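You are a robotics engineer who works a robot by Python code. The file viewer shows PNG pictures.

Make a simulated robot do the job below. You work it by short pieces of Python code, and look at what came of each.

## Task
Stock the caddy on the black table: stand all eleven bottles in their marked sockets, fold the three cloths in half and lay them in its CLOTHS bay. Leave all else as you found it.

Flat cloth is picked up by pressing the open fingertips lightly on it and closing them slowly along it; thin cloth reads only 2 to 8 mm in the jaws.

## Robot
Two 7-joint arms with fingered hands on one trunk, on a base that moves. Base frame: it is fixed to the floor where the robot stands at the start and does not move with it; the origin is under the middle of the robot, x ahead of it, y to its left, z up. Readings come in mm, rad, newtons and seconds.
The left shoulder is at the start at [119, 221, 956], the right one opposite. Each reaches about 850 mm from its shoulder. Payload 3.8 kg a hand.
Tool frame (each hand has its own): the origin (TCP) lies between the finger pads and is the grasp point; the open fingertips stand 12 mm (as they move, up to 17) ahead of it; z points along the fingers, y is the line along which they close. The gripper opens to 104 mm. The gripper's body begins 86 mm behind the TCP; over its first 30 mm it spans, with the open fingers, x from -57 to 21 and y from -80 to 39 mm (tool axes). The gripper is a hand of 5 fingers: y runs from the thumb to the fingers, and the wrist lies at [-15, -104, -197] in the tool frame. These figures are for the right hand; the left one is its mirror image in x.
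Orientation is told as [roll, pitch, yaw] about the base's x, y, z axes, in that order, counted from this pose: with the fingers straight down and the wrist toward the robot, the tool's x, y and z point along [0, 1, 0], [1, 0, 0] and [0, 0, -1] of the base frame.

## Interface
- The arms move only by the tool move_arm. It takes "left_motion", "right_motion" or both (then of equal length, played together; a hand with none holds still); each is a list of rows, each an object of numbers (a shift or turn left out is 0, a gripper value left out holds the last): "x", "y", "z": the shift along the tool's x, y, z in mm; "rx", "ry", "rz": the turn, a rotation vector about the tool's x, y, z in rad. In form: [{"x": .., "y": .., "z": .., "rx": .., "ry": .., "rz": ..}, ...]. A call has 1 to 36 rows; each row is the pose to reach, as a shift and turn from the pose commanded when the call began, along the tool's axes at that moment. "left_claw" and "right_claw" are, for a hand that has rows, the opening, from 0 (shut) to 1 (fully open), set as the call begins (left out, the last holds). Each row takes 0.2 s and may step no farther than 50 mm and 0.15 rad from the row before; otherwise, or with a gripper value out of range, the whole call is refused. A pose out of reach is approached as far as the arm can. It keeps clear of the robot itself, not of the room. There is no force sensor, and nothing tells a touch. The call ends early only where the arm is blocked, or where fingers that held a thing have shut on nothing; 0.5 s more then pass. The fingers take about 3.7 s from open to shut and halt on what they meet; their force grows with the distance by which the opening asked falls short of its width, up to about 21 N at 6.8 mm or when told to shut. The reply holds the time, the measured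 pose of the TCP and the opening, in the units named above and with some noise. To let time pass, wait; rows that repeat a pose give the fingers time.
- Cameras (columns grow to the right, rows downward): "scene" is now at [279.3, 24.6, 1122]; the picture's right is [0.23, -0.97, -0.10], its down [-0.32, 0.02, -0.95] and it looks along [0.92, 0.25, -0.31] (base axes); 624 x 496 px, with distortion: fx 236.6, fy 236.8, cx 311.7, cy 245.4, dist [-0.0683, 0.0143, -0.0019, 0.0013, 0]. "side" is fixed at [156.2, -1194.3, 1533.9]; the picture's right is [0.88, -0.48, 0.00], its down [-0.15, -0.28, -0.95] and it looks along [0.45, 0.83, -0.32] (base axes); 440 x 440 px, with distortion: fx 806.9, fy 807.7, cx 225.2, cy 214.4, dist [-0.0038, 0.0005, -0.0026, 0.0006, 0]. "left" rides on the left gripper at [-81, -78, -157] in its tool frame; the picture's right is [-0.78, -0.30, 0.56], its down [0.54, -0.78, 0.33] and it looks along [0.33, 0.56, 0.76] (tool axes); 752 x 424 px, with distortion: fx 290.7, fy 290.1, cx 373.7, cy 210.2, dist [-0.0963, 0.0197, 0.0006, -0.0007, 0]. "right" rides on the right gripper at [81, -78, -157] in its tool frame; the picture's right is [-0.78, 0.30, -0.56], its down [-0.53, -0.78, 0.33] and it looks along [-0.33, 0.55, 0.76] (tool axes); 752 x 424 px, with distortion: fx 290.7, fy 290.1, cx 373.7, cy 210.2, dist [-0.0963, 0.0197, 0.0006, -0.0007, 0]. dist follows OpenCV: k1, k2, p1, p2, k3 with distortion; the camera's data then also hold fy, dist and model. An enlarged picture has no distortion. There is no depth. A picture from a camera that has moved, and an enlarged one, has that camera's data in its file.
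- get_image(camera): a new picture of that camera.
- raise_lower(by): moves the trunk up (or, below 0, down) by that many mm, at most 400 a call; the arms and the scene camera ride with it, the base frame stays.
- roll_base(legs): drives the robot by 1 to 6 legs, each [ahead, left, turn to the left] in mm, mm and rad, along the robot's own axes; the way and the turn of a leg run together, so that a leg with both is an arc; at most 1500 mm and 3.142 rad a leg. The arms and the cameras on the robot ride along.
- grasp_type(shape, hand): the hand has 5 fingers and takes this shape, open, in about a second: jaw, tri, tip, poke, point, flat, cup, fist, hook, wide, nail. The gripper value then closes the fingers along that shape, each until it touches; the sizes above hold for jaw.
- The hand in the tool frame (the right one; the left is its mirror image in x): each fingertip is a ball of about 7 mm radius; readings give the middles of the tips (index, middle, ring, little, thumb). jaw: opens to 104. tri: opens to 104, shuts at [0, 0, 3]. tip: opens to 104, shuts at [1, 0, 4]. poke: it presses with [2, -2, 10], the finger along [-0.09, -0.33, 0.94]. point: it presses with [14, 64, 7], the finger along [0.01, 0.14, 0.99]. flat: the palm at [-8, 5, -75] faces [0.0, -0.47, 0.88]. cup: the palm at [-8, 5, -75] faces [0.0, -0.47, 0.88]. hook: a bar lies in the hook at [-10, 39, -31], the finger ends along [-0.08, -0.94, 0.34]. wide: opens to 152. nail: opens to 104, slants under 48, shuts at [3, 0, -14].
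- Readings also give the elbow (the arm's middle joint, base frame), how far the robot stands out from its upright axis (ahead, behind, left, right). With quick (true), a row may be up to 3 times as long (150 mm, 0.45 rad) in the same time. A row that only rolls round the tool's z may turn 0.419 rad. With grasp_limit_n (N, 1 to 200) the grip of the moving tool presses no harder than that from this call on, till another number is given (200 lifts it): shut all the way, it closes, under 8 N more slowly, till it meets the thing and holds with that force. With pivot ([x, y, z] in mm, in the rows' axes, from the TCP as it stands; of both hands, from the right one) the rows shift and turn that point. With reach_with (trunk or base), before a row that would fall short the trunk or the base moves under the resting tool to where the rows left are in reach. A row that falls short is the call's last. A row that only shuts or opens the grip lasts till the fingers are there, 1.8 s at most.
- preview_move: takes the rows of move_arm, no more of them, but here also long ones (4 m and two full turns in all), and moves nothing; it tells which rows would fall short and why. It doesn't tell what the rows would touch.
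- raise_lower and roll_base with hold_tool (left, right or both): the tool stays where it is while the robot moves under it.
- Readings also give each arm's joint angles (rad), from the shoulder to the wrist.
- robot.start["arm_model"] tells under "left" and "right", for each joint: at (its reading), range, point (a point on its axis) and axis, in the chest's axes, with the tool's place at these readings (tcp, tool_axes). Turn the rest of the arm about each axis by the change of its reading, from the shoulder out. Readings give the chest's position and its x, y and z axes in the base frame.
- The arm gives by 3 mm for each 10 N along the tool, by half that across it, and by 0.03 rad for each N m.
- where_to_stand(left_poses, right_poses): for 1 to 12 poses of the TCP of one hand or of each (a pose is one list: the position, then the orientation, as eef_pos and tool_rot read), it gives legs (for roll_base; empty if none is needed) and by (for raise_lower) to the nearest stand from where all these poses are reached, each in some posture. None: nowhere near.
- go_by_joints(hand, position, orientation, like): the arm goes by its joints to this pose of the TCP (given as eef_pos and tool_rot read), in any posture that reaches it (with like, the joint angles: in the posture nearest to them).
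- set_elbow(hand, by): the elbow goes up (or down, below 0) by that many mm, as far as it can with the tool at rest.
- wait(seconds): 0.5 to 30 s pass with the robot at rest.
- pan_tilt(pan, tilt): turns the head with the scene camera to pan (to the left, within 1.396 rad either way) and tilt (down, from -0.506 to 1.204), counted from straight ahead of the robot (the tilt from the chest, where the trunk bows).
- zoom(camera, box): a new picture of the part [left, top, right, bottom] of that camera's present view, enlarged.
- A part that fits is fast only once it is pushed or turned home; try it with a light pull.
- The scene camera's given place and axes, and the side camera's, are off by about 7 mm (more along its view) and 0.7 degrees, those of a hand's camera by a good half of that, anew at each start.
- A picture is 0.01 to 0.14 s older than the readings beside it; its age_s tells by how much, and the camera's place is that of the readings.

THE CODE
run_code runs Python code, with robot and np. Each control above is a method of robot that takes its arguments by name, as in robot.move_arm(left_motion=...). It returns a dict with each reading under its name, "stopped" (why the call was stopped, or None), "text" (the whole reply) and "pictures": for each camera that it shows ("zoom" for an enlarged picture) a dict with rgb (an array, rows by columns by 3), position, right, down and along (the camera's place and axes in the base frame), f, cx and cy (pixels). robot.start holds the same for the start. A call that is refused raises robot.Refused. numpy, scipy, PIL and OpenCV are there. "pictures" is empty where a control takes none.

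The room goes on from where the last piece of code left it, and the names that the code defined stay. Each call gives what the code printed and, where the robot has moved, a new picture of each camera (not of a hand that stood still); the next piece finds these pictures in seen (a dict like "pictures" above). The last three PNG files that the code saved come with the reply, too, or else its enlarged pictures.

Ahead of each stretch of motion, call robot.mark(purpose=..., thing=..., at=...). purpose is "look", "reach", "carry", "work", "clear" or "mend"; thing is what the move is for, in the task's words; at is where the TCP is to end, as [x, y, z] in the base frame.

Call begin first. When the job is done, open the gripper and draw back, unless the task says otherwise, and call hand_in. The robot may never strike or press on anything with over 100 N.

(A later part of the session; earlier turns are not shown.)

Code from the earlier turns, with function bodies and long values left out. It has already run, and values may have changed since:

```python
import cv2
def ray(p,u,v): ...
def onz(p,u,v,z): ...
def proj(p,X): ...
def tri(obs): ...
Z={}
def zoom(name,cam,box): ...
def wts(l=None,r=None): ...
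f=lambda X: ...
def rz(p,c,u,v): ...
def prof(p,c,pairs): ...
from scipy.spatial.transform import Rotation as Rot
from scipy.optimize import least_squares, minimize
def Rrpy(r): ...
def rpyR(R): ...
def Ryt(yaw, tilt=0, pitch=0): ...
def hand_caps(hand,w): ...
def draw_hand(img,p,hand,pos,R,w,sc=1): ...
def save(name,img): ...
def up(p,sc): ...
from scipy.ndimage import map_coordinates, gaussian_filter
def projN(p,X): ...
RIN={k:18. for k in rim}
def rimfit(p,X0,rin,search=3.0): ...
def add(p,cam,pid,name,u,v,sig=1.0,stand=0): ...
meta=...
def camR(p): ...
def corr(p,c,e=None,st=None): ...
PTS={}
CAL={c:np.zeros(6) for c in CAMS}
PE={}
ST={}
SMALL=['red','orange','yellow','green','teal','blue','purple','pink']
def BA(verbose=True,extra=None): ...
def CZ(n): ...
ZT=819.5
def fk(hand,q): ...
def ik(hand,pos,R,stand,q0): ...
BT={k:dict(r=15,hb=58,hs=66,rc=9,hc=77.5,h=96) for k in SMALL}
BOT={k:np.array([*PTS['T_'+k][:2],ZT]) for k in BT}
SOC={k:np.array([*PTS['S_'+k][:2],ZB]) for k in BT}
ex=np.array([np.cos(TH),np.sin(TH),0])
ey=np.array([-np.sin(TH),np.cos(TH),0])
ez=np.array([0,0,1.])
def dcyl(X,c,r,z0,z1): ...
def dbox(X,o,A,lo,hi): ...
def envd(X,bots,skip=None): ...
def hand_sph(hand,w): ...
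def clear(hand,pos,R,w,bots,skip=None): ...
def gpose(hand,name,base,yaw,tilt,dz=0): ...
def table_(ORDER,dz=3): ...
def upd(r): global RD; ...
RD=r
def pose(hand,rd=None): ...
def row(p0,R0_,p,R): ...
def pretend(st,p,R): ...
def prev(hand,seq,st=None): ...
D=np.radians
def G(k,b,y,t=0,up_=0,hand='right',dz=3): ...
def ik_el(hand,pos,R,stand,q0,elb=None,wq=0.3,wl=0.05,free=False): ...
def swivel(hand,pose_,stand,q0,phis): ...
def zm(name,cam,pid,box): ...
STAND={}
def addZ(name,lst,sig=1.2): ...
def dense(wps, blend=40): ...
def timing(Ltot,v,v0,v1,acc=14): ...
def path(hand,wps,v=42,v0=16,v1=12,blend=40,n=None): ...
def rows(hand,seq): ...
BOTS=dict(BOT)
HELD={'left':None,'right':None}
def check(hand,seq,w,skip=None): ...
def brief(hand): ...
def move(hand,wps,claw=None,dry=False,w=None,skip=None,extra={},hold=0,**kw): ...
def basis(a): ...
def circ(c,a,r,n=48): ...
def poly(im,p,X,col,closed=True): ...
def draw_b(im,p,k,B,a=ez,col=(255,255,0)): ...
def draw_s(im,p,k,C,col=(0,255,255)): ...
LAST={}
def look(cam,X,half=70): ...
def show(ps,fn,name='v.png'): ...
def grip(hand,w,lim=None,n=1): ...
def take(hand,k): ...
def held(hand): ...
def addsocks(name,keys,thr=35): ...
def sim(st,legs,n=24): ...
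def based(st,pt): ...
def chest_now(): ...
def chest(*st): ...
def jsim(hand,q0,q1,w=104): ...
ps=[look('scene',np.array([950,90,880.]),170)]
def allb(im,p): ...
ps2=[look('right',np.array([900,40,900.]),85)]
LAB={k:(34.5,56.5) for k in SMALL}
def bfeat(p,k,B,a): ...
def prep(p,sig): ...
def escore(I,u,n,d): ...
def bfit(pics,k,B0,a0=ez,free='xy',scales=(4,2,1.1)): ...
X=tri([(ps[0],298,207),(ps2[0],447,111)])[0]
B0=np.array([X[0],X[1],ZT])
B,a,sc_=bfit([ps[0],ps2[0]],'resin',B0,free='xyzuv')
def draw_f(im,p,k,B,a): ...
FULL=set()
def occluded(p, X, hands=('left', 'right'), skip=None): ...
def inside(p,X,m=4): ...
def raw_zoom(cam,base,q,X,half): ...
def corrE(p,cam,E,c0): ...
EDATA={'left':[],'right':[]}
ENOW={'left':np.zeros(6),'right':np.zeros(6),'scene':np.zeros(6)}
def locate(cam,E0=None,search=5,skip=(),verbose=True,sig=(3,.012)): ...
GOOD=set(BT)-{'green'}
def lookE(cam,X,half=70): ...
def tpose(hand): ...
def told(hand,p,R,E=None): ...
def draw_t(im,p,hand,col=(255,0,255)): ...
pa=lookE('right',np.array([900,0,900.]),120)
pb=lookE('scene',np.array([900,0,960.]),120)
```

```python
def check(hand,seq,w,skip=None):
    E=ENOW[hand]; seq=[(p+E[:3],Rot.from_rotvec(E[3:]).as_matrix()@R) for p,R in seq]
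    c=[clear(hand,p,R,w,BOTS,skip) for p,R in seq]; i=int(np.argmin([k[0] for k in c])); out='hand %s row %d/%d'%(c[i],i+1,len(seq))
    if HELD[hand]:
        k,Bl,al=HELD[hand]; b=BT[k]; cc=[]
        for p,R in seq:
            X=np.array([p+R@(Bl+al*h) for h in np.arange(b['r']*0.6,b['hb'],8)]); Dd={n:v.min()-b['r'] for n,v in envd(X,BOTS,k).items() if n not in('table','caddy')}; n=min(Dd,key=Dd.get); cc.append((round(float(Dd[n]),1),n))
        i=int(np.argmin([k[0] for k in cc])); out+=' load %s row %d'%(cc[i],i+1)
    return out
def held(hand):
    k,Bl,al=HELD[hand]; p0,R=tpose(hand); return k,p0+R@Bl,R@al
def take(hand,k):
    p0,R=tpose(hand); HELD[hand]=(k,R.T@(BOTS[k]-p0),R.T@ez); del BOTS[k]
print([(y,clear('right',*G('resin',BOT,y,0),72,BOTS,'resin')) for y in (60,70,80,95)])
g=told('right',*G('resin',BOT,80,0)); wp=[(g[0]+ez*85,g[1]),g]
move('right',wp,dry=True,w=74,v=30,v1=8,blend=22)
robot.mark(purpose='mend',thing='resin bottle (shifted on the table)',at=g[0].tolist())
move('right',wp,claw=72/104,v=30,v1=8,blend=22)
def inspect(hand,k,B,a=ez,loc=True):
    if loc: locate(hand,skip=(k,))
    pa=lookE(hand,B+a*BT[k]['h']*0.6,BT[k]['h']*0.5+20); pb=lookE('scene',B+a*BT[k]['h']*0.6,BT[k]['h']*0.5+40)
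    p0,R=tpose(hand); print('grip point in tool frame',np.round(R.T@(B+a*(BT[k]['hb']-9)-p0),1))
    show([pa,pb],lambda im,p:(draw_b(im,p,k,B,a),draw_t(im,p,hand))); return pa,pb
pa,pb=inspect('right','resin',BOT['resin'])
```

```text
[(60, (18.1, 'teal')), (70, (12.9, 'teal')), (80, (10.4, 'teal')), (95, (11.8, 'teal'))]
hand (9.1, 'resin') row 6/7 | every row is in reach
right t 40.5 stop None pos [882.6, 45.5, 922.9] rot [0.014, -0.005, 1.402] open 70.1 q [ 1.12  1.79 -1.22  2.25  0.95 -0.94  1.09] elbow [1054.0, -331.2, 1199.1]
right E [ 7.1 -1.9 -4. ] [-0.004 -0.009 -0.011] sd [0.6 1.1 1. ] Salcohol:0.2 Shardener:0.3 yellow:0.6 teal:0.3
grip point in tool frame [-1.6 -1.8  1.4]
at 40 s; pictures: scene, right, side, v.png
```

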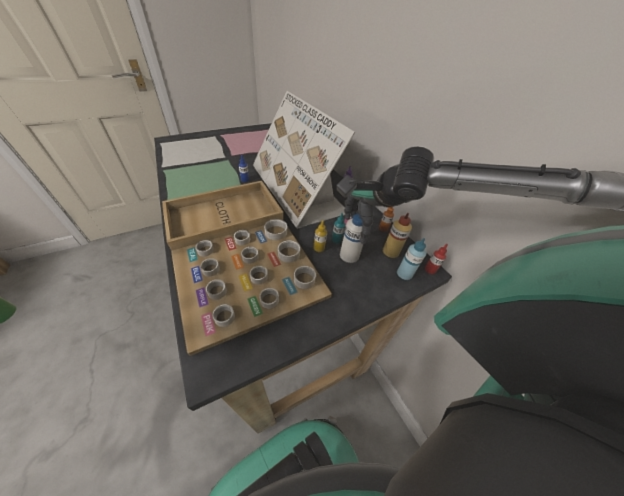

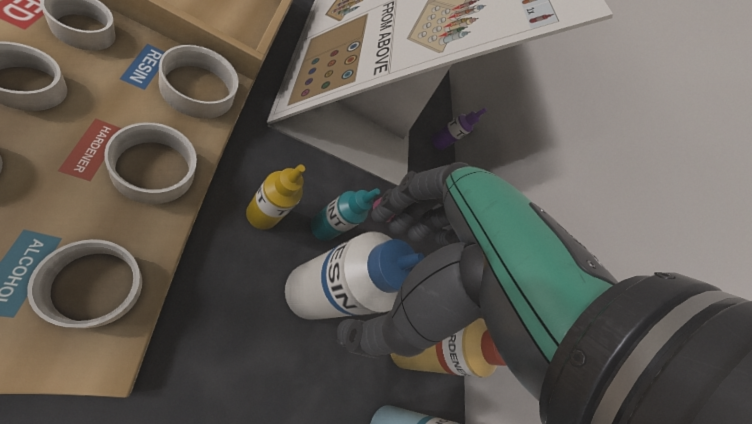

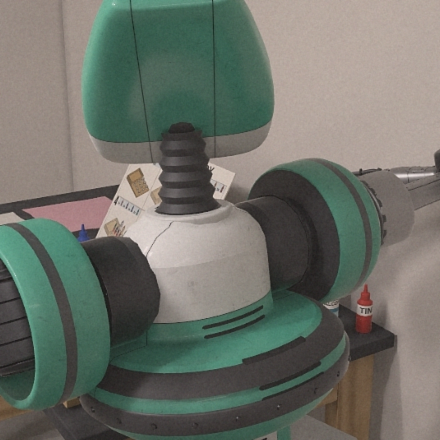

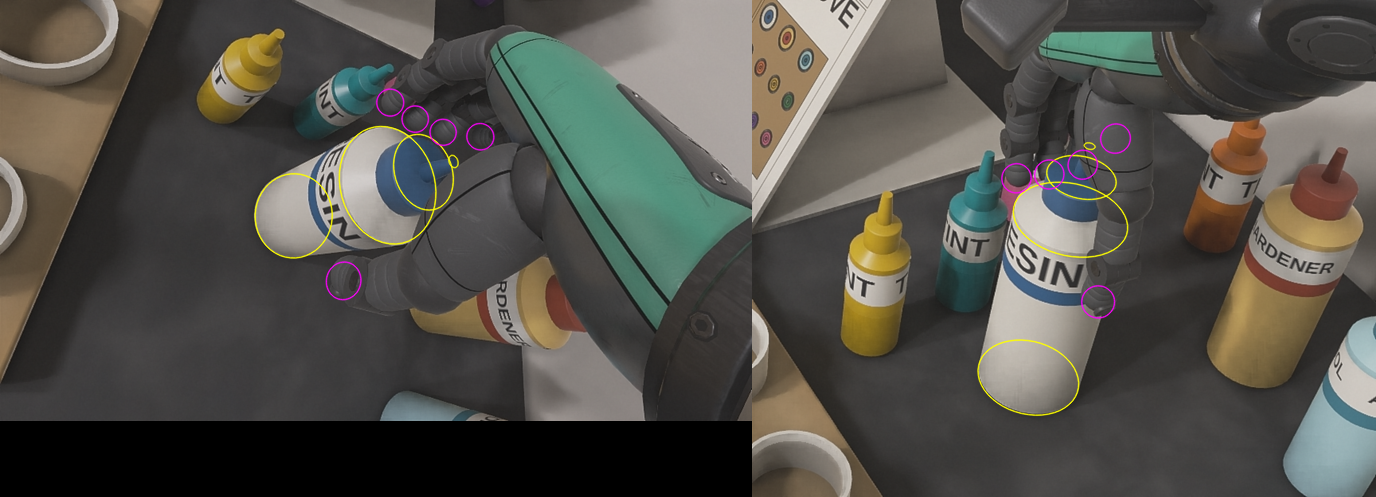

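```python
grip('right',40,14)
B,a,sc_=bfit([lookE('right',BOT['resin']+ez*80,90),lookE('scene',BOT['resin']+ez*80,110)],'resin',BOT['resin'],free='xyuv'); print(B,a,sc_)
take('right','resin')
def over(hand,k,C,yaw,dz):
    # true tool pose that stands the held bottle upright with its foot at C+dz, the hand turned to yaw
    _,Bl,al=HELD[hand]; p0,R=tpose(hand); a=R@al
    w=np.cross(a,ez); R=Rot.from_rotvec(w/max(np.linalg.norm(w),1e-9)*np.arcsin(min(np.linalg.norm(w),1))).as_matrix()@R
    y0=np.arctan2(R[1,1],R[0,1]); R=Rot.from_euler('z',(D(yaw)-y0) if yaw is not None else 0).as_matrix()@R
    return C+ez*dz-R@Bl,R
p0,R=pose('right'); h=told('right',*over('right','resin',SOC['resin'],70,42))
wp=[(p0+ez*125,R),(h[0]+np.array([10,-10,75]),h[1]),h]
move('right',wp,dry=True,blend=45,v=38,v0=12)
```

```text
right t 41.8 stop None pos [882.6, 45.5, 923.0] rot [0.014, -0.005, 1.402] open 45.6 q [ 1.12  1.79 -1.22  2.25  0.96 -0.94  1.09] elbow [1054.0, -331.2, 1199.1]
[[5.7, 30.7, 3.8], [-10.6, 30.7, 3.1], [-27.1, 25.1, -0.1], [-42.6, 28.7, -12.0], [0.6, -29.3, 2.4]]
[892.388  44.639 819.52 ] [-0.024 -0.007  1.   ] 1.14
hand (23.9, 'teal') row 1/13 load (23.1, 'yellow') row 7 | every row is in reach
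at 42 s; pictures: scene, right, side, 160_zoom.png, 162_zoom.png
```

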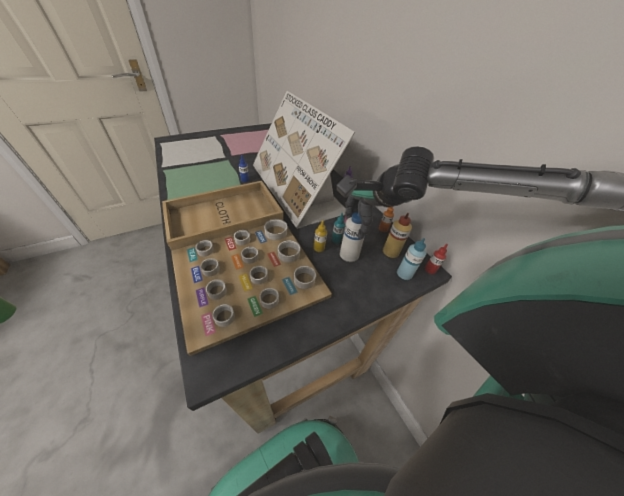

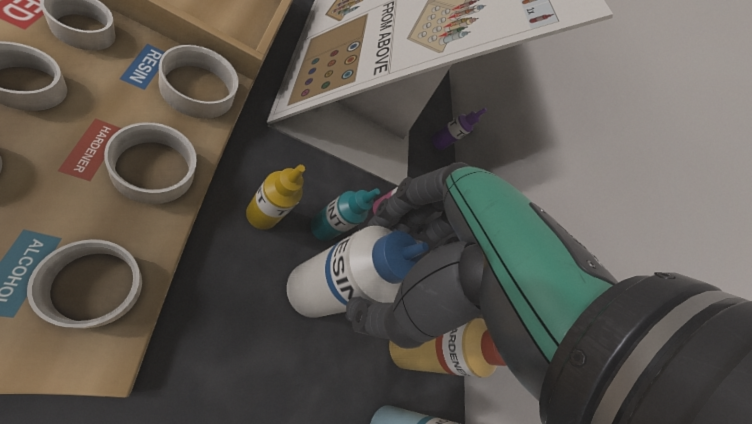

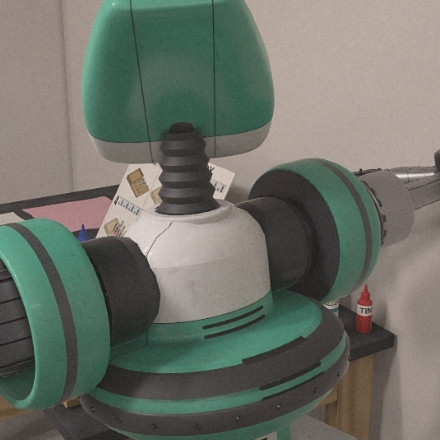

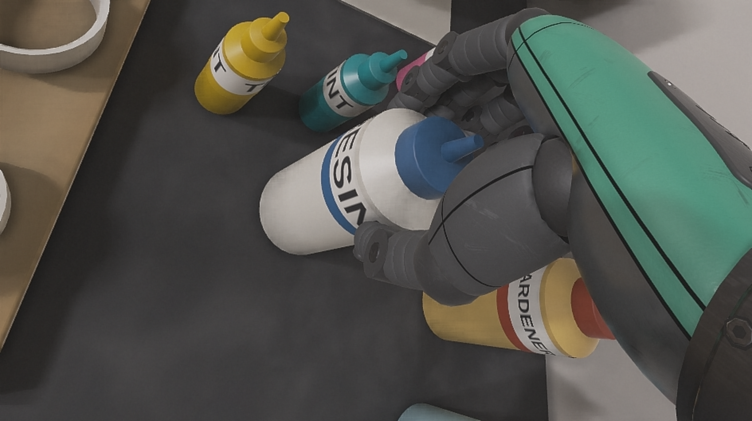

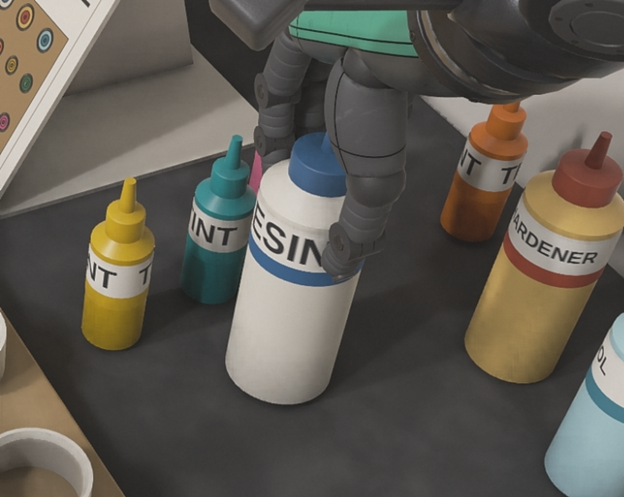

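```python
def measure(hand,C,cams=None,loc=True):
    k,B,a=held(hand)
    if loc: locate(hand)
    k,B,a=held(hand); cams=cams or [hand,'scene']; mid=B+a*BT[k]['h']*0.3
    pics=[lookE(c,mid,BT[k]['h']*0.55+22) for c in cams]
    B,a,sc_=bfit(pics,k,B,a,free='xyzuv'); p0,R=tpose(hand); HELD[hand]=(k,R.T@(B-p0),R.T@a)
    print('foot-socket',np.round(B-C,1),'axis',np.round(a,3),'score',sc_,'in hand',np.round(HELD[hand][1],1))
    show(pics,lambda im,p:(draw_f(im,p,k,B,a),draw_s(im,p,k,C))); return pics
robot.mark(purpose='carry',thing='resin bottle',at=over('right','resin',SOC['resin'],70,0)[0].tolist())
move('right',wp,blend=45,v=38,v0=12)
pics=measure('right',SOC['resin'])
```

```text
right t 45.0 stop None pos [720.1, 182.0, 980.7] rot [0.019, -0.003, 1.228] open 45.6 q [ 1.3   0.93 -1.07  1.78  0.77 -1.57  1.22] elbow [946.0, -135.1, 1111.1]
right E [ 6.4 -1.5 -2.4] [-0.003 -0.01  -0.008] sd [0.5 1.2 0.6] Sorange:0.2 Sred:0.5 Steal:0.1 yellow:0.1 teal:0.0
foot-socket [-0.6  2.1 43.8] axis [0.029 0.031 0.999] score 1.3 in hand [-1.7  0.1 99.5]
at 45 s; pictures: scene, right, side, v.png
```

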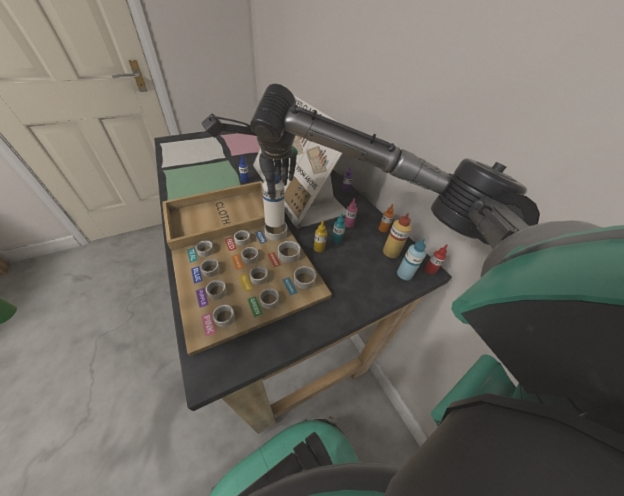

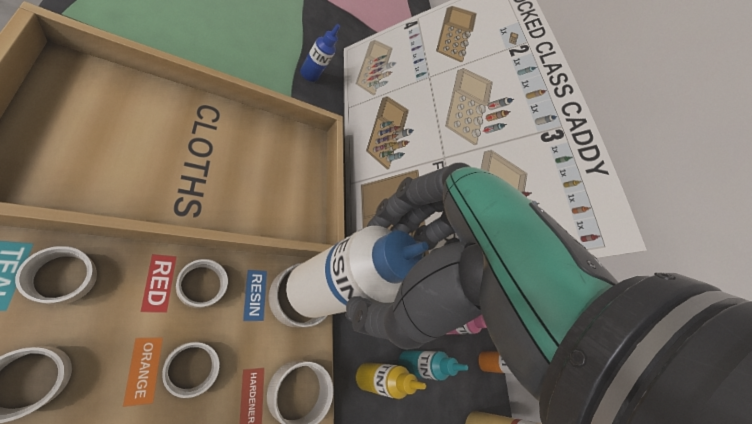

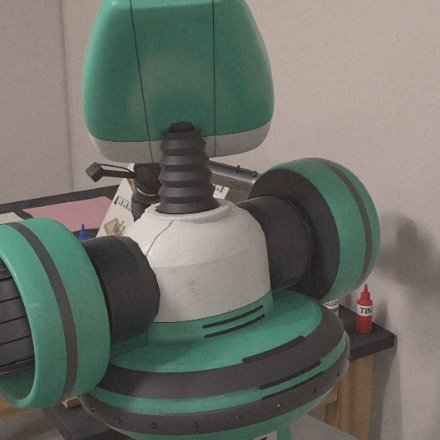

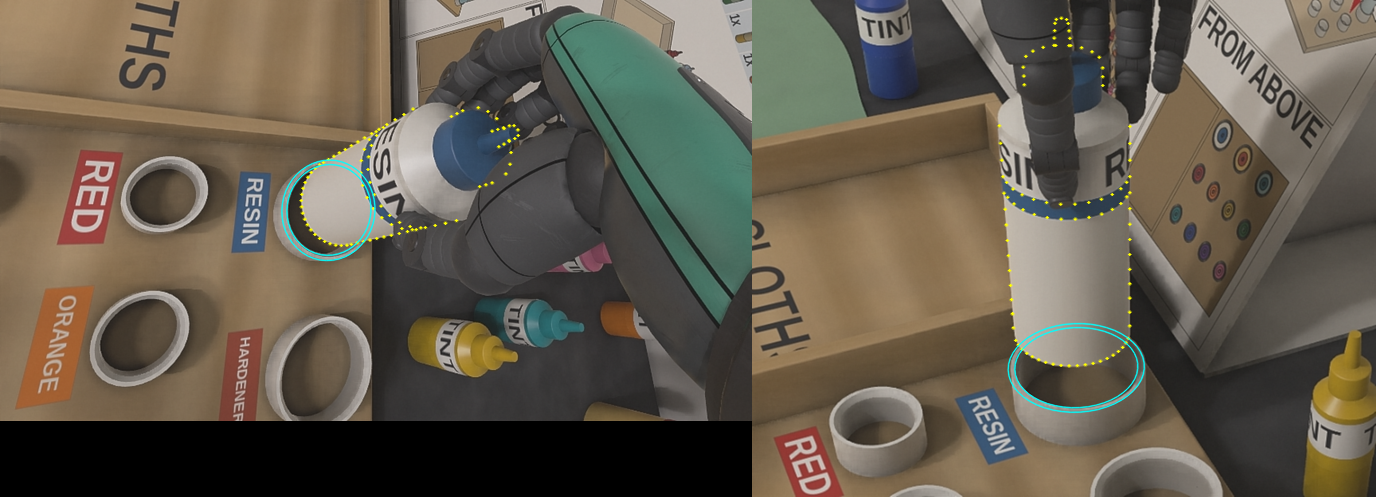

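```python
def footfit(pics,k,B0,a):
    def sel(p,B):
        u,n=bfeat(p,k,B,a); i=np.r_[0:8,14:22,42:62]; return u[i],n[i]
    x=np.zeros(3)
    for sg in (2.5,1.5,1.0):
        Is=[prep(p,sg) for p in pics]
        c=lambda y:-sum(escore(I,*sel(p,B0+y),sg) for I,p in zip(Is,pics))+2e-4*y@y
        r=minimize(c,x,method='Nelder-Mead',options=dict(xatol=.03,fatol=1e-4,initial_simplex=np.vstack([x,x+np.eye(3)*sg*0.4]))); x=r.x
    return B0+x,round(-r.fun/len(pics),2)
k,B,a=held('right')
for ax in (ez,a): 
    Bf,sc_=footfit(pics,'resin',B,ax); print(np.round(Bf-SOC['resin'],1),sc_)
print(bfit(pics,'resin',B,ez,'xyz')[0]-SOC['resin'])
p=pics[0]; print([ (np.round(rimfit(p,PTS['S_'+k_],RIN[k_]-.8,2)[0]-projN(p,PTS['S_'+k_]),1)) for k_ in ('resin','red','orange')])
p=pics[1]; print([ (np.round(rimfit(p,PTS['S_'+k_],RIN[k_]-.8,2)[0]-projN(p,PTS['S_'+k_]),1)) for k_ in ('resin','red')])
```

```text
[ 0.2  2.9 43.2] 1.83
[-0.4  2.3 43.2] 1.83
[ 0.029  2.989 43.352]
[array([-1.4,  0.4]), array([0., 0.]), array([-0.3,  0.4])]
[array([ 0.6, -0. ]), array([-0. , -0.1])]
at 45 s; pictures: none, as the robot has not moved
```

```python
def setfoot(hand,B,a=None):
    k,Bl,al=HELD[hand]; p0,R=tpose(hand); HELD[hand]=(k,R.T@(B-p0),al if a is None else R.T@a)
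def insert(hand,C,press=0.5):
    k,B,a=held(hand); dz=B[2]-C[2]; zr=PTS['S_'+k][2]-C[2]
    hs=[zr+max((dz-zr)*0.45,4),zr+2,zr-6,zr*0.35,1.5,-press]
    seq=[told(hand,*over(hand,k,C,None,h_)) for h_ in hs]
    upd(robot.move_arm(**{hand+'_motion':rows(hand,seq)})); brief(hand); print('miss',np.round(pose(hand)[0]-seq[-1][0],1))
setfoot('right',SOC['resin']+np.array([-0.1,2.7,43.3]),np.array([0.008,0.012,1.0]))
insert('right',SOC['resin'])
def seated(hand,k):
    pics=[lookE(c,SOC[k]+ez*BT[k]['h']*0.4,BT[k]['h']*0.55+22) for c in (hand,'scene')]
    B,a,sc_=bfit(pics,k,SOC[k],ez,free='xyzuv'); print('fit',np.round(B-SOC[k],1),np.round(a,3),sc_)
    show(pics,lambda im,p:(draw_b(im,p,k,SOC[k]),draw_s(im,p,k,SOC[k]))); return pics
pics=seated('right','resin')
```

```text
right t 46.5 stop None pos [719.7, 178.3, 941.1] rot [0.012, -0.023, 1.229] open 45.6 q [ 1.23  0.94 -1.1   1.8   0.69 -1.5   1.27] elbow [947.9, -141.9, 1097.0]
miss [0.3 0.2 4.2]
fit [-3.3  0.1 -2.3] [0.056 0.014 0.998] 0.82
at 47 s; pictures: scene, right, side, v.png
```

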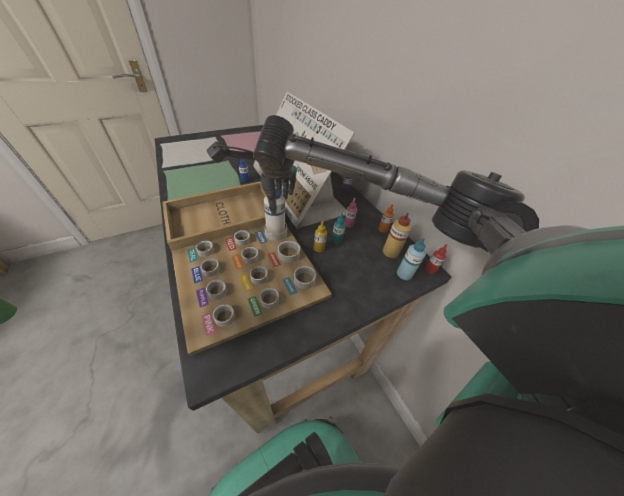

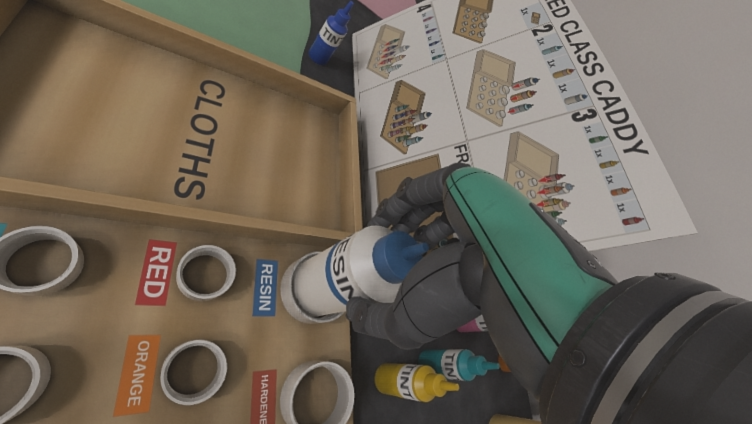

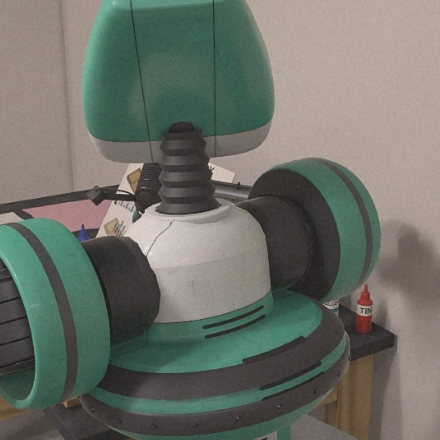

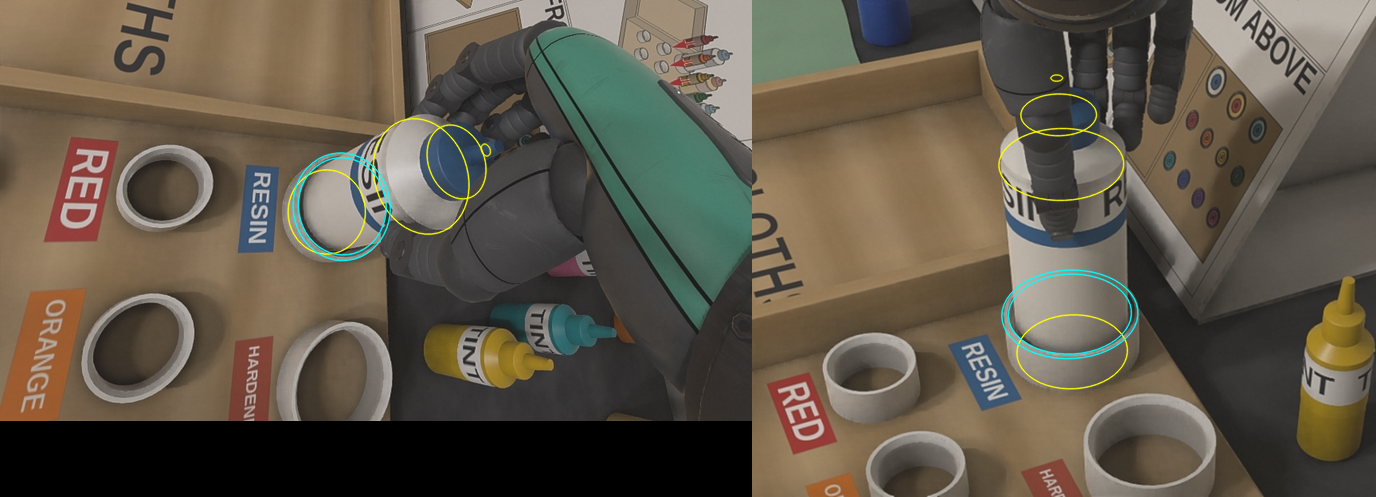

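```python
def release(hand,k,extra=12):
    robot.mark(purpose='clear',thing=k+' bottle',at=pose(hand)[0].tolist())
    grip(hand,2*BT[k]['r']+extra); HELD[hand]=None; BOTS[k]=SOC[k].copy(); FULL.add(k); GOOD.discard(k)
release('right','resin',14)
locate('right')
pics=seated('right','resin')
print(bfit(pics,'resin',SOC['resin'],ez,'xyz'))
```

```text
right t 47.8 stop None pos [719.7, 178.7, 937.3] rot [0.01, -0.015, 1.228] open 66.3 q [ 1.22  0.94 -1.1   1.79  0.69 -1.5   1.27] elbow [948.0, -142.1, 1095.8]
[[5.7, 40.1, 3.4], [-10.8, 40.3, 4.2], [-26.5, 39.8, -1.0], [-42.5, 39.8, -10.7], [-0.6, -41.6, 3.5]]
right E [ 6.5 -1.3 -2.6] [-0.002 -0.008 -0.005] sd [0.5 0.9 0.8] Sorange:0.1 Sred:0.1 yellow:0.2
fit [-4.8 -0.6 -0.5] [0.096 0.033 0.995] 1.02
(array([728.981, 179.712, 832.388]), array([0., 0., 1.]), np.float64(0.87))
at 48 s; pictures: scene, right, side, v.png
```

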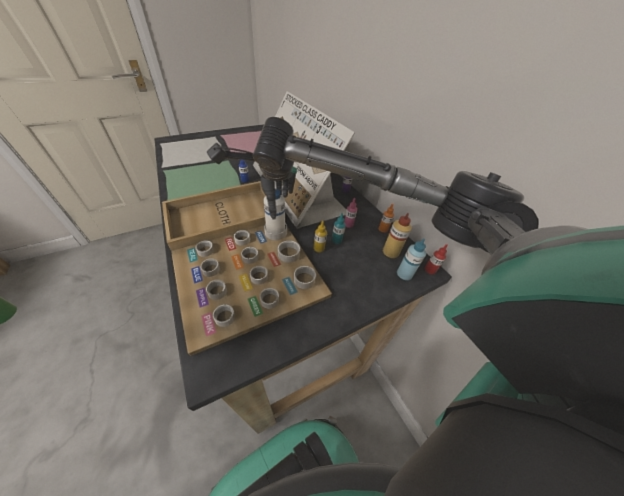

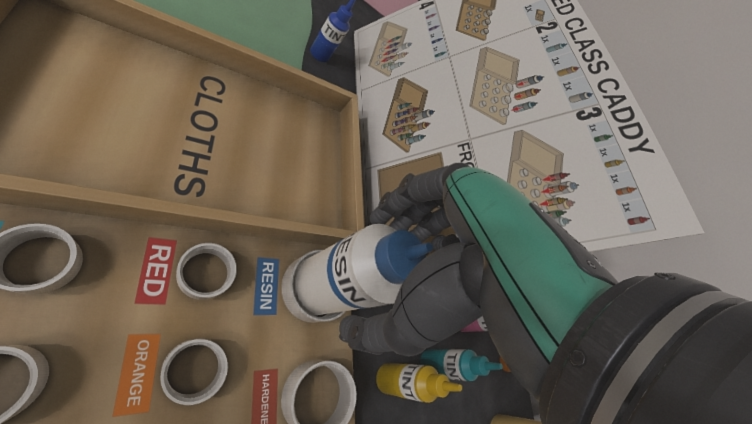

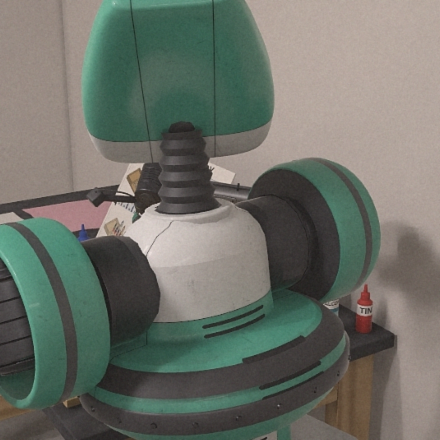

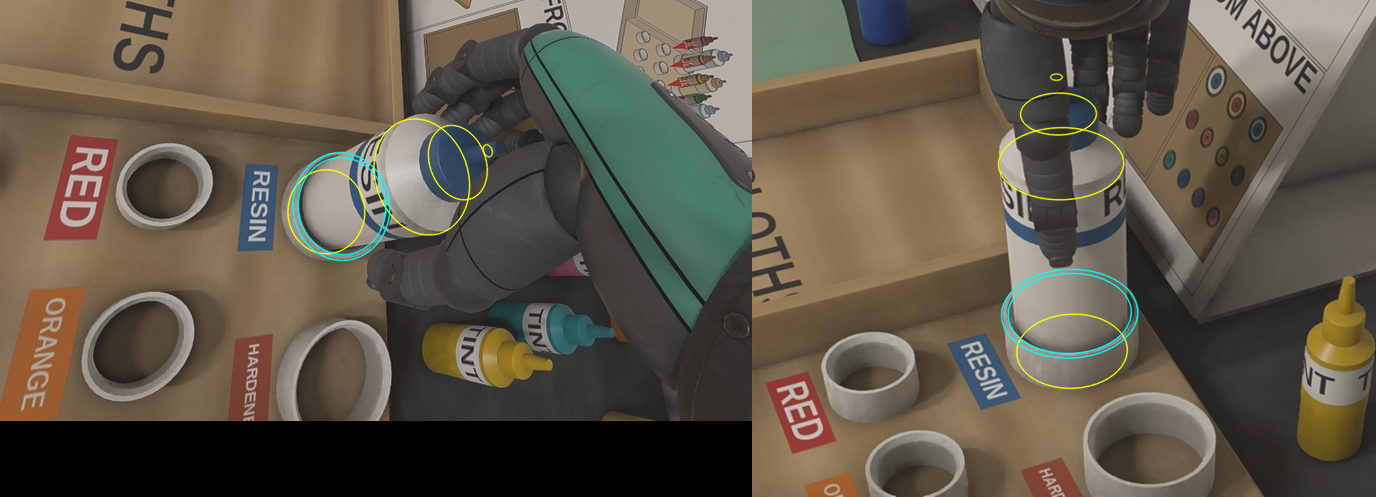

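```python
def options(k,hand='right',tilts=(0,),yp=(30,45,60,75,90,105,120),ys=(30,45,60,75,90,105,120)):
    w=2*BT[k]['r']
    for tl in tilts:
        if k in BOTS: print('pick ',tl,' '.join('%d:%d%s'%((y,)+(lambda c:(c[0],c[1][:3]))(clear(hand,*G(k,BOT,y,tl,0,hand),w+20,BOTS,k))) for y in yp))
        print('place',tl,' '.join('%d:%d%s'%((y,)+(lambda c:(c[0],c[1][:3]))(clear(hand,*G(k,SOC,y,tl,0,hand),w+12,BOTS,k))) for y in ys))
options('hardener',tilts=(0,-10))
pre=told('right',*G('hardener',BOT,55,0,70)); p0,R=pose('right')
wp=[(p0+ez*95,R),(pre[0]+np.array([-10,0,45]),pre[1]),pre]
move('right',wp,dry=True,blend=35,w=66)
print(prev('right',[pre,told('right',*G('hardener',BOT,55,0,0)),told('right',*G('hardener',BOT,55,0,120)),told('right',*G('hardener',SOC,45,0,120)),told('right',*G('hardener',SOC,45,0,0))])[:250])
```

```text
pick  0 30:24wal 45:23wal 60:16alc 75:11alc 90:11alc 105:16alc 120:2wal
place 0 30:37res 45:24res 60:14res 75:7res 90:7res 105:7res 120:4res
pick  -10 30:28wal 45:25alc 60:16alc 75:11alc 90:10alc 105:15alc 120:23alc
place -10 30:31res 45:18res 60:9res 75:4res 90:7res 105:9res 120:7res
hand (5.2, 'resin') row 1/13 | every row is in reach
every row is in reach
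right fingertips at the last pose, as now bent (base frame): [[750.0, 124.0, 925.0], [762.0, 113.0, 925.0], [773.0, 101.0, 929.0], [783.0, 90.0, 939.0], [698.0, 62.0, 926.0]]
at 48 s; pictures: scene, side
```

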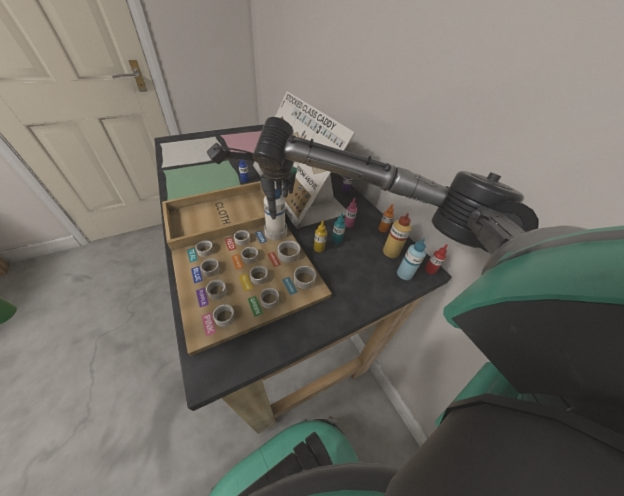

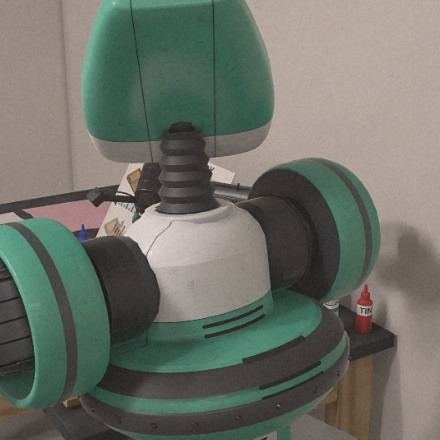

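```python
def check(hand,seq,w,skip=None):
    E=ENOW[hand]; seq=[pose(hand)]+list(seq); sq=[]
    for (p,R),(p2,R2) in zip(seq[:-1],seq[1:]): sq+=[((p+p2)/2,R2),(p2,R2)]
    sq=[(p+E[:3],Rot.from_rotvec(E[3:]).as_matrix()@R) for p,R in sq]
    c=[clear(hand,p,R,w,BOTS,skip) for p,R in sq]; fm=lambda c:' '.join('%d%s'%(lambda m:(m[0],m[1][:3]))(min(c[i:i+2])) for i in range(0,len(c),2)); out='hand '+fm(c)
    if HELD[hand]:
        k,Bl,al=HELD[hand]; b=BT[k]; cc=[]
        for p,R in sq:
            B=p+R@Bl; a=R@al; X=np.vstack([circ(B+a*h,a,b['r'],12) for h in np.arange(0,b['hb'],12)]); Dd={n:v.min() for n,v in envd(X,BOTS,k).items() if n not in('table',)}; n=min(Dd,key=Dd.get); cc.append((round(float(Dd[n]),1),n))
        out+='\nload '+fm(cc)
    return out
def reach_wp(hand,k,yaw,tilt=0,rise=100,top=100):
    g=told(hand,*G(k,BOT,yaw,tilt,0,hand)); p0,R=pose(hand); return [(p0+ez*rise,R),(g[0]+ez*top,g[1]),g]
def reach(hand,k,wp,dry=False,extra=20,blend=38):
    w=2*BT[k]['r']+extra
    if dry: return move(hand,wp,dry=True,blend=blend,w=w,v1=8)
    robot.mark(purpose='reach',thing=k+' bottle',at=wp[-1][0].tolist())
    move(hand,wp,claw=w/104,blend=blend,v1=8)
    return inspect(hand,k,BOTS[k])
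wp=reach_wp('right','hardener',48,0,100,108)
sq=reach('right','hardener',wp,dry=True)
```

```text
hand 5res 13res 28res 43res 60res 59car 57car 58car 77car 62wal 33wal 23wal 17har 8har 8har | every row is in reach
at 48 s; pictures: scene, side
```

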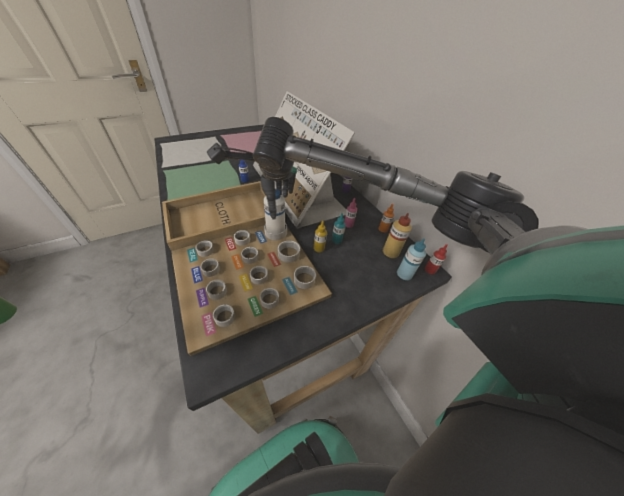

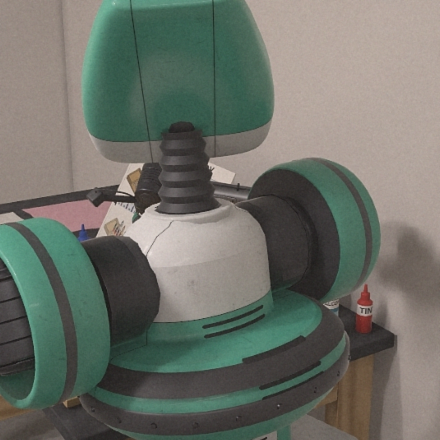

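```python
pa,pb=reach('right','hardener',wp)
p=lookE('scene',SOC['resin']+ez*80,95); print(bfit([p],'resin',SOC['resin'],ez,'xy'))
show([p],lambda im,p:(draw_b(im,p,'resin',SOC['resin']),draw_s(im,p,'resin',SOC['resin'])),'w.png')
```

```text
right t 51.8 stop None pos [1003.3, 16.8, 912.7] rot [0.01, 0.002, 0.847] open 66.7 q [ 1.13  1.93 -1.31  2.17  0.9  -1.06  1.46] elbow [1052.0, -365.9, 1216.9]
right E [ 6.3 -2.6 -2.8] [-0.01  -0.013 -0.009] sd [0.6 0.6 0.7] orange:0.3 teal:0.1 pink:0.3 alcohol:0.1
grip point in tool frame [-2.2 -0.1  2.5]
(array([728.213, 176.961, 835.   ]), array([0., 0., 1.]), np.float64(0.94))
at 52 s; pictures: scene, right, side, v.png, w.png
```

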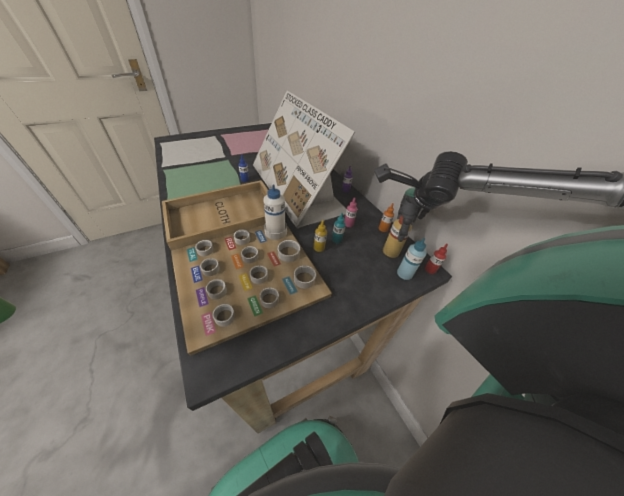

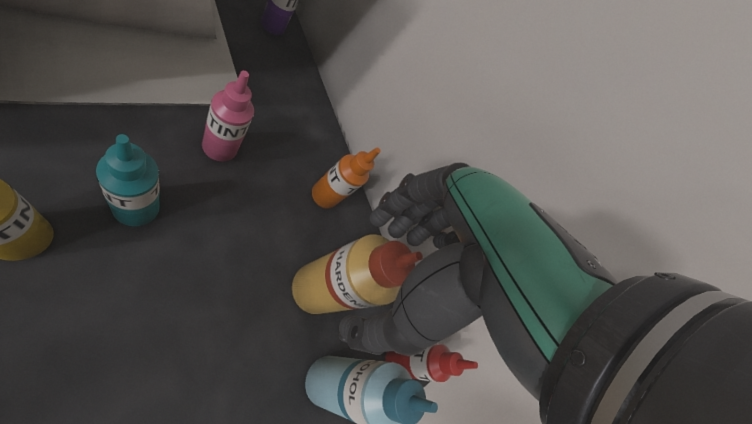

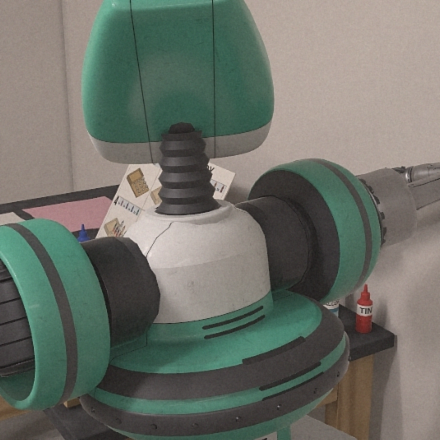

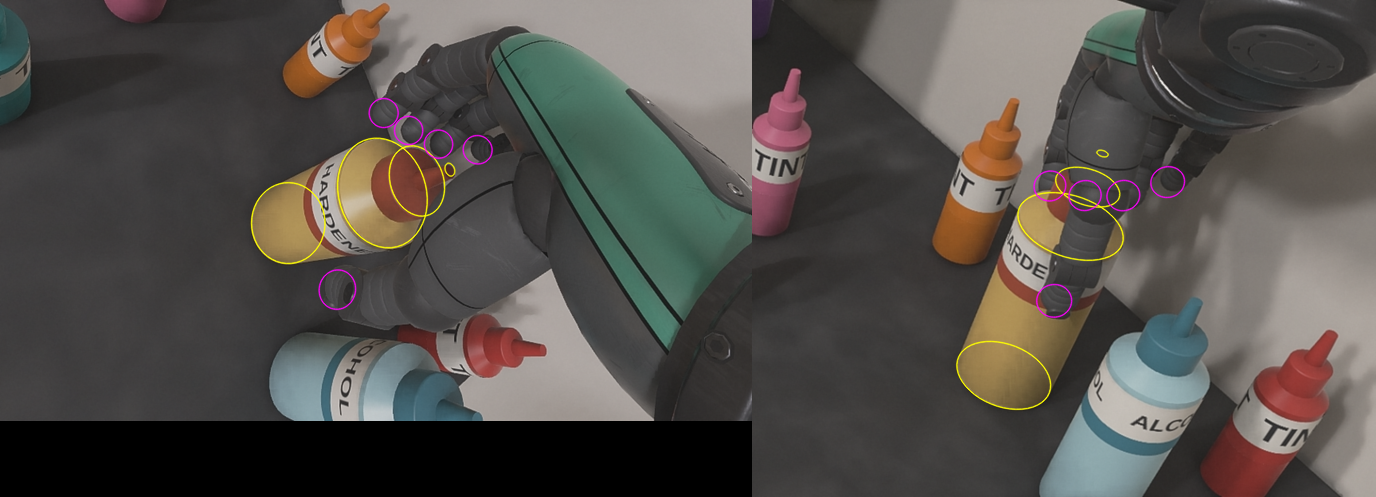

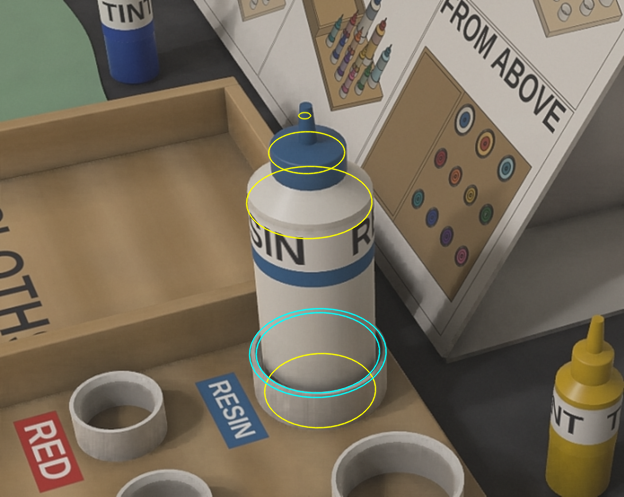

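```python
def CZ(n):
    cam,pid=meta[n]; return corr(Z[n],CAL[cam],PE.get((cam,pid)),ST.get(STAND.get(pid,0)) if cam!='side' else None)
# plane sweep of the label patches over several views
def sweep(c,names,zs):
    out=[]; gx,gy=np.meshgrid(np.arange(-12,12,.5),np.arange(-30,30,.5))
    for z in zs:
        X=np.array([c[0],c[1],z])+gx.reshape(-1,1)*ex+gy.reshape(-1,1)*ey; V=[]
        for n in names:
            p=CZ(n); u=projN(p,X); v=map_coordinates(gaussian_filter(p['rgb'][...,1].astype(float),1),[u[:,1],u[:,0]],order=1); V.append((v-v.mean())/v.std())
        V=np.array(V); out.append((V@V.T/V.shape[1]).mean())
    return zs[int(np.argmax(out))],round(max(out),2)
for k in ('teal','blue','purple','pink','yellow','green'):
    print(k,sweep(SOC[k]-ex*40,['sc1_s','l1_s','r1_s','r5_s'],np.arange(830,844,.5)))
grip('right',35,13); take('right','hardener')
```

```text
teal (np.float64(837.5), np.float64(0.93))
blue (np.float64(837.0), np.float64(0.98))
purple (np.float64(837.0), np.float64(0.98))
pink (np.float64(837.0), np.float64(0.97))
yellow (np.float64(837.0), np.float64(0.98))
green (np.float64(837.0), np.float64(0.93))
right t 53.1 stop None pos [1003.3, 16.8, 912.7] rot [0.01, 0.002, 0.847] open 37.2 q [ 1.12  1.93 -1.31  2.17  0.9  -1.06  1.46] elbow [1052.0, -365.9, 1216.9]
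[[5.1, 25.2, 3.9], [-11.3, 26.0, 4.1], [-26.7, 21.2, -0.3], [-42.9, 23.8, -12.6], [-0.5, -27.8, 3.5]]
at 53 s; pictures: scene, right, side
```

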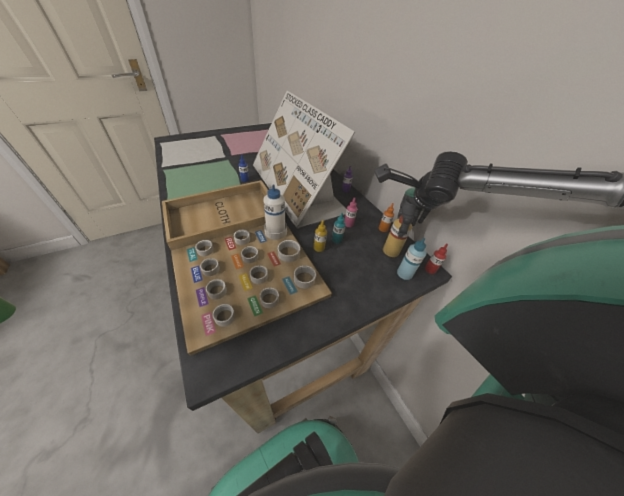

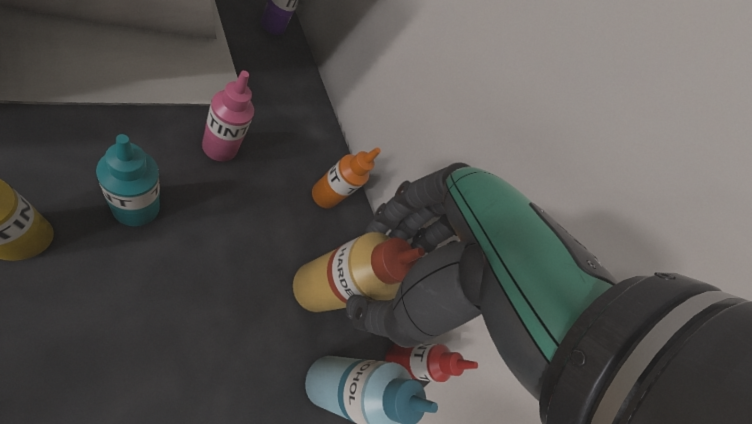

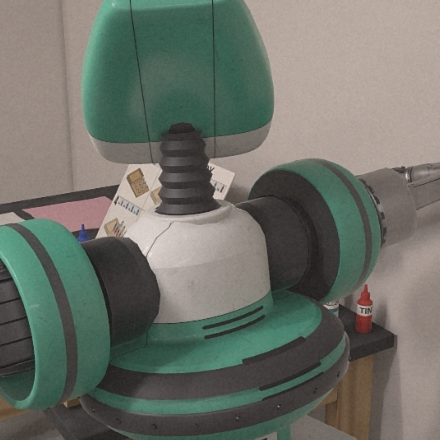

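```python
ZB=837.5
for k in BT: SOC[k][2]=ZB
BOTS['resin']=SOC['resin'].copy()
def carry_wp(hand,k,yaw,zfoot=945,hover=14):
    _,B,a=held(hand); p0,R=pose(hand); dz=PTS['S_'+k][2]-ZB+hover
    h=told(hand,*over(hand,k,SOC[k],yaw,dz)); return [(p0+ez*(zfoot-B[2]),R),(h[0]+ez*(zfoot-ZB-dz),h[1]),h]
def measure(hand,cams=None):
    k=HELD[hand][0]; C=SOC[k]; locate(hand,skip=(k,)); k,B,a=held(hand); cams=cams or [hand,'scene']; mid=B+a*BT[k]['h']*0.3
    pics=[lookE(c,mid,BT[k]['h']*0.55+18) for c in cams]
    B2,a2,s2=bfit(pics,k,B,a,free='xyzuv'); Bf,sc_=footfit(pics,k,B2,a)
    print('pred',np.round(B-C,1),np.round(a,3),'| full',np.round(B2-C,1),np.round(a2,3),s2,'| foot',np.round(Bf-C,1),sc_)
    setfoot(hand,Bf); print('in hand',np.round(HELD[hand][1],1))
    show(pics,lambda im,p:(draw_f(im,p,k,Bf,a),draw_s(im,p,k,C))); return pics
def carry(hand,k,wp,yaw,dry=False,blend=40):
    if dry: return move(hand,wp,dry=True,blend=blend,v=40,v0=12)
    robot.mark(purpose='carry',thing=k+' bottle',at=over(hand,k,SOC[k],yaw,0)[0].tolist())
    move(hand,wp,blend=blend,v=40,v0=12); return measure(hand)
wp=carry_wp('right','hardener',42,942)
sq=carry('right','hardener',wp,42,dry=True)
```

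```text
hand 26wal 26wal 26wal 30wal 47wal 79wal 111car 106car 105yel 100res 76res 54res 41res 36res
load 37alc 37alc 37alc 37alc 48alc 66alc 47tea 38yel 27yel 27yel 43yel 41res 23cad 11cad | every row is in reach
at 53 s; pictures: scene, side
```

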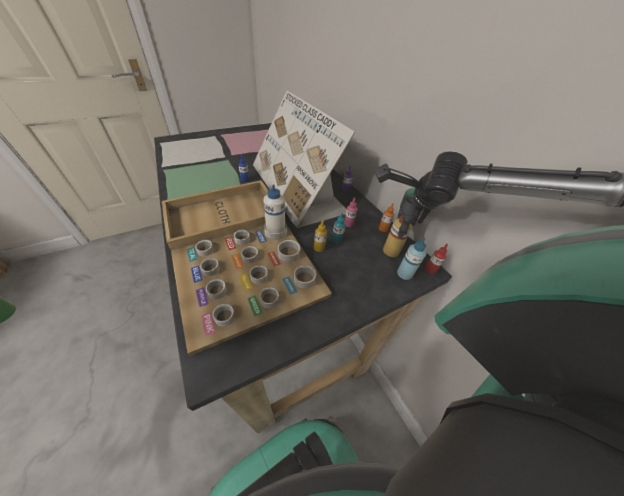

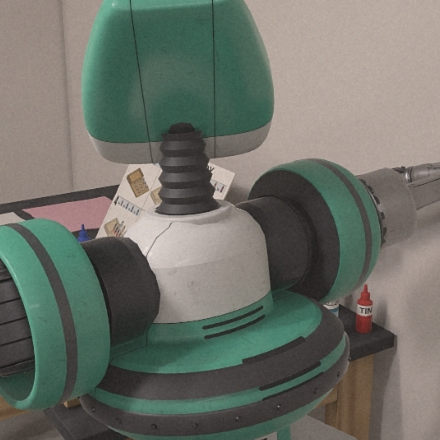

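```python
pics=carry('right','hardener',wp,42)
```

```text
right t 56.4 stop None pos [725.9, 92.8, 966.8] rot [0.011, 0.005, 0.742] open 37.5 q [ 1.51  0.99 -1.38  2.02  0.89 -1.9   1.91] elbow [955.1, -137.0, 1141.0]
right E [ 4.8  0.5 -1.6] [-0.008 -0.006 -0.011] sd [1.2 1.  0.7] Sorange:0.0 Syellow:0.5 Sred:0.2 Salcohol:0.3
pred [-2.3  3.  37.2] [ 0.008 -0.002  1.   ] | full [-1.6  3.3 36.4] [ 0.008 -0.003  1.   ] 1.17 | foot [-1.7  3.2 37.1] 1.56
in hand [-2.   0.6 90.5]
at 56 s; pictures: scene, right, side, v.png
```

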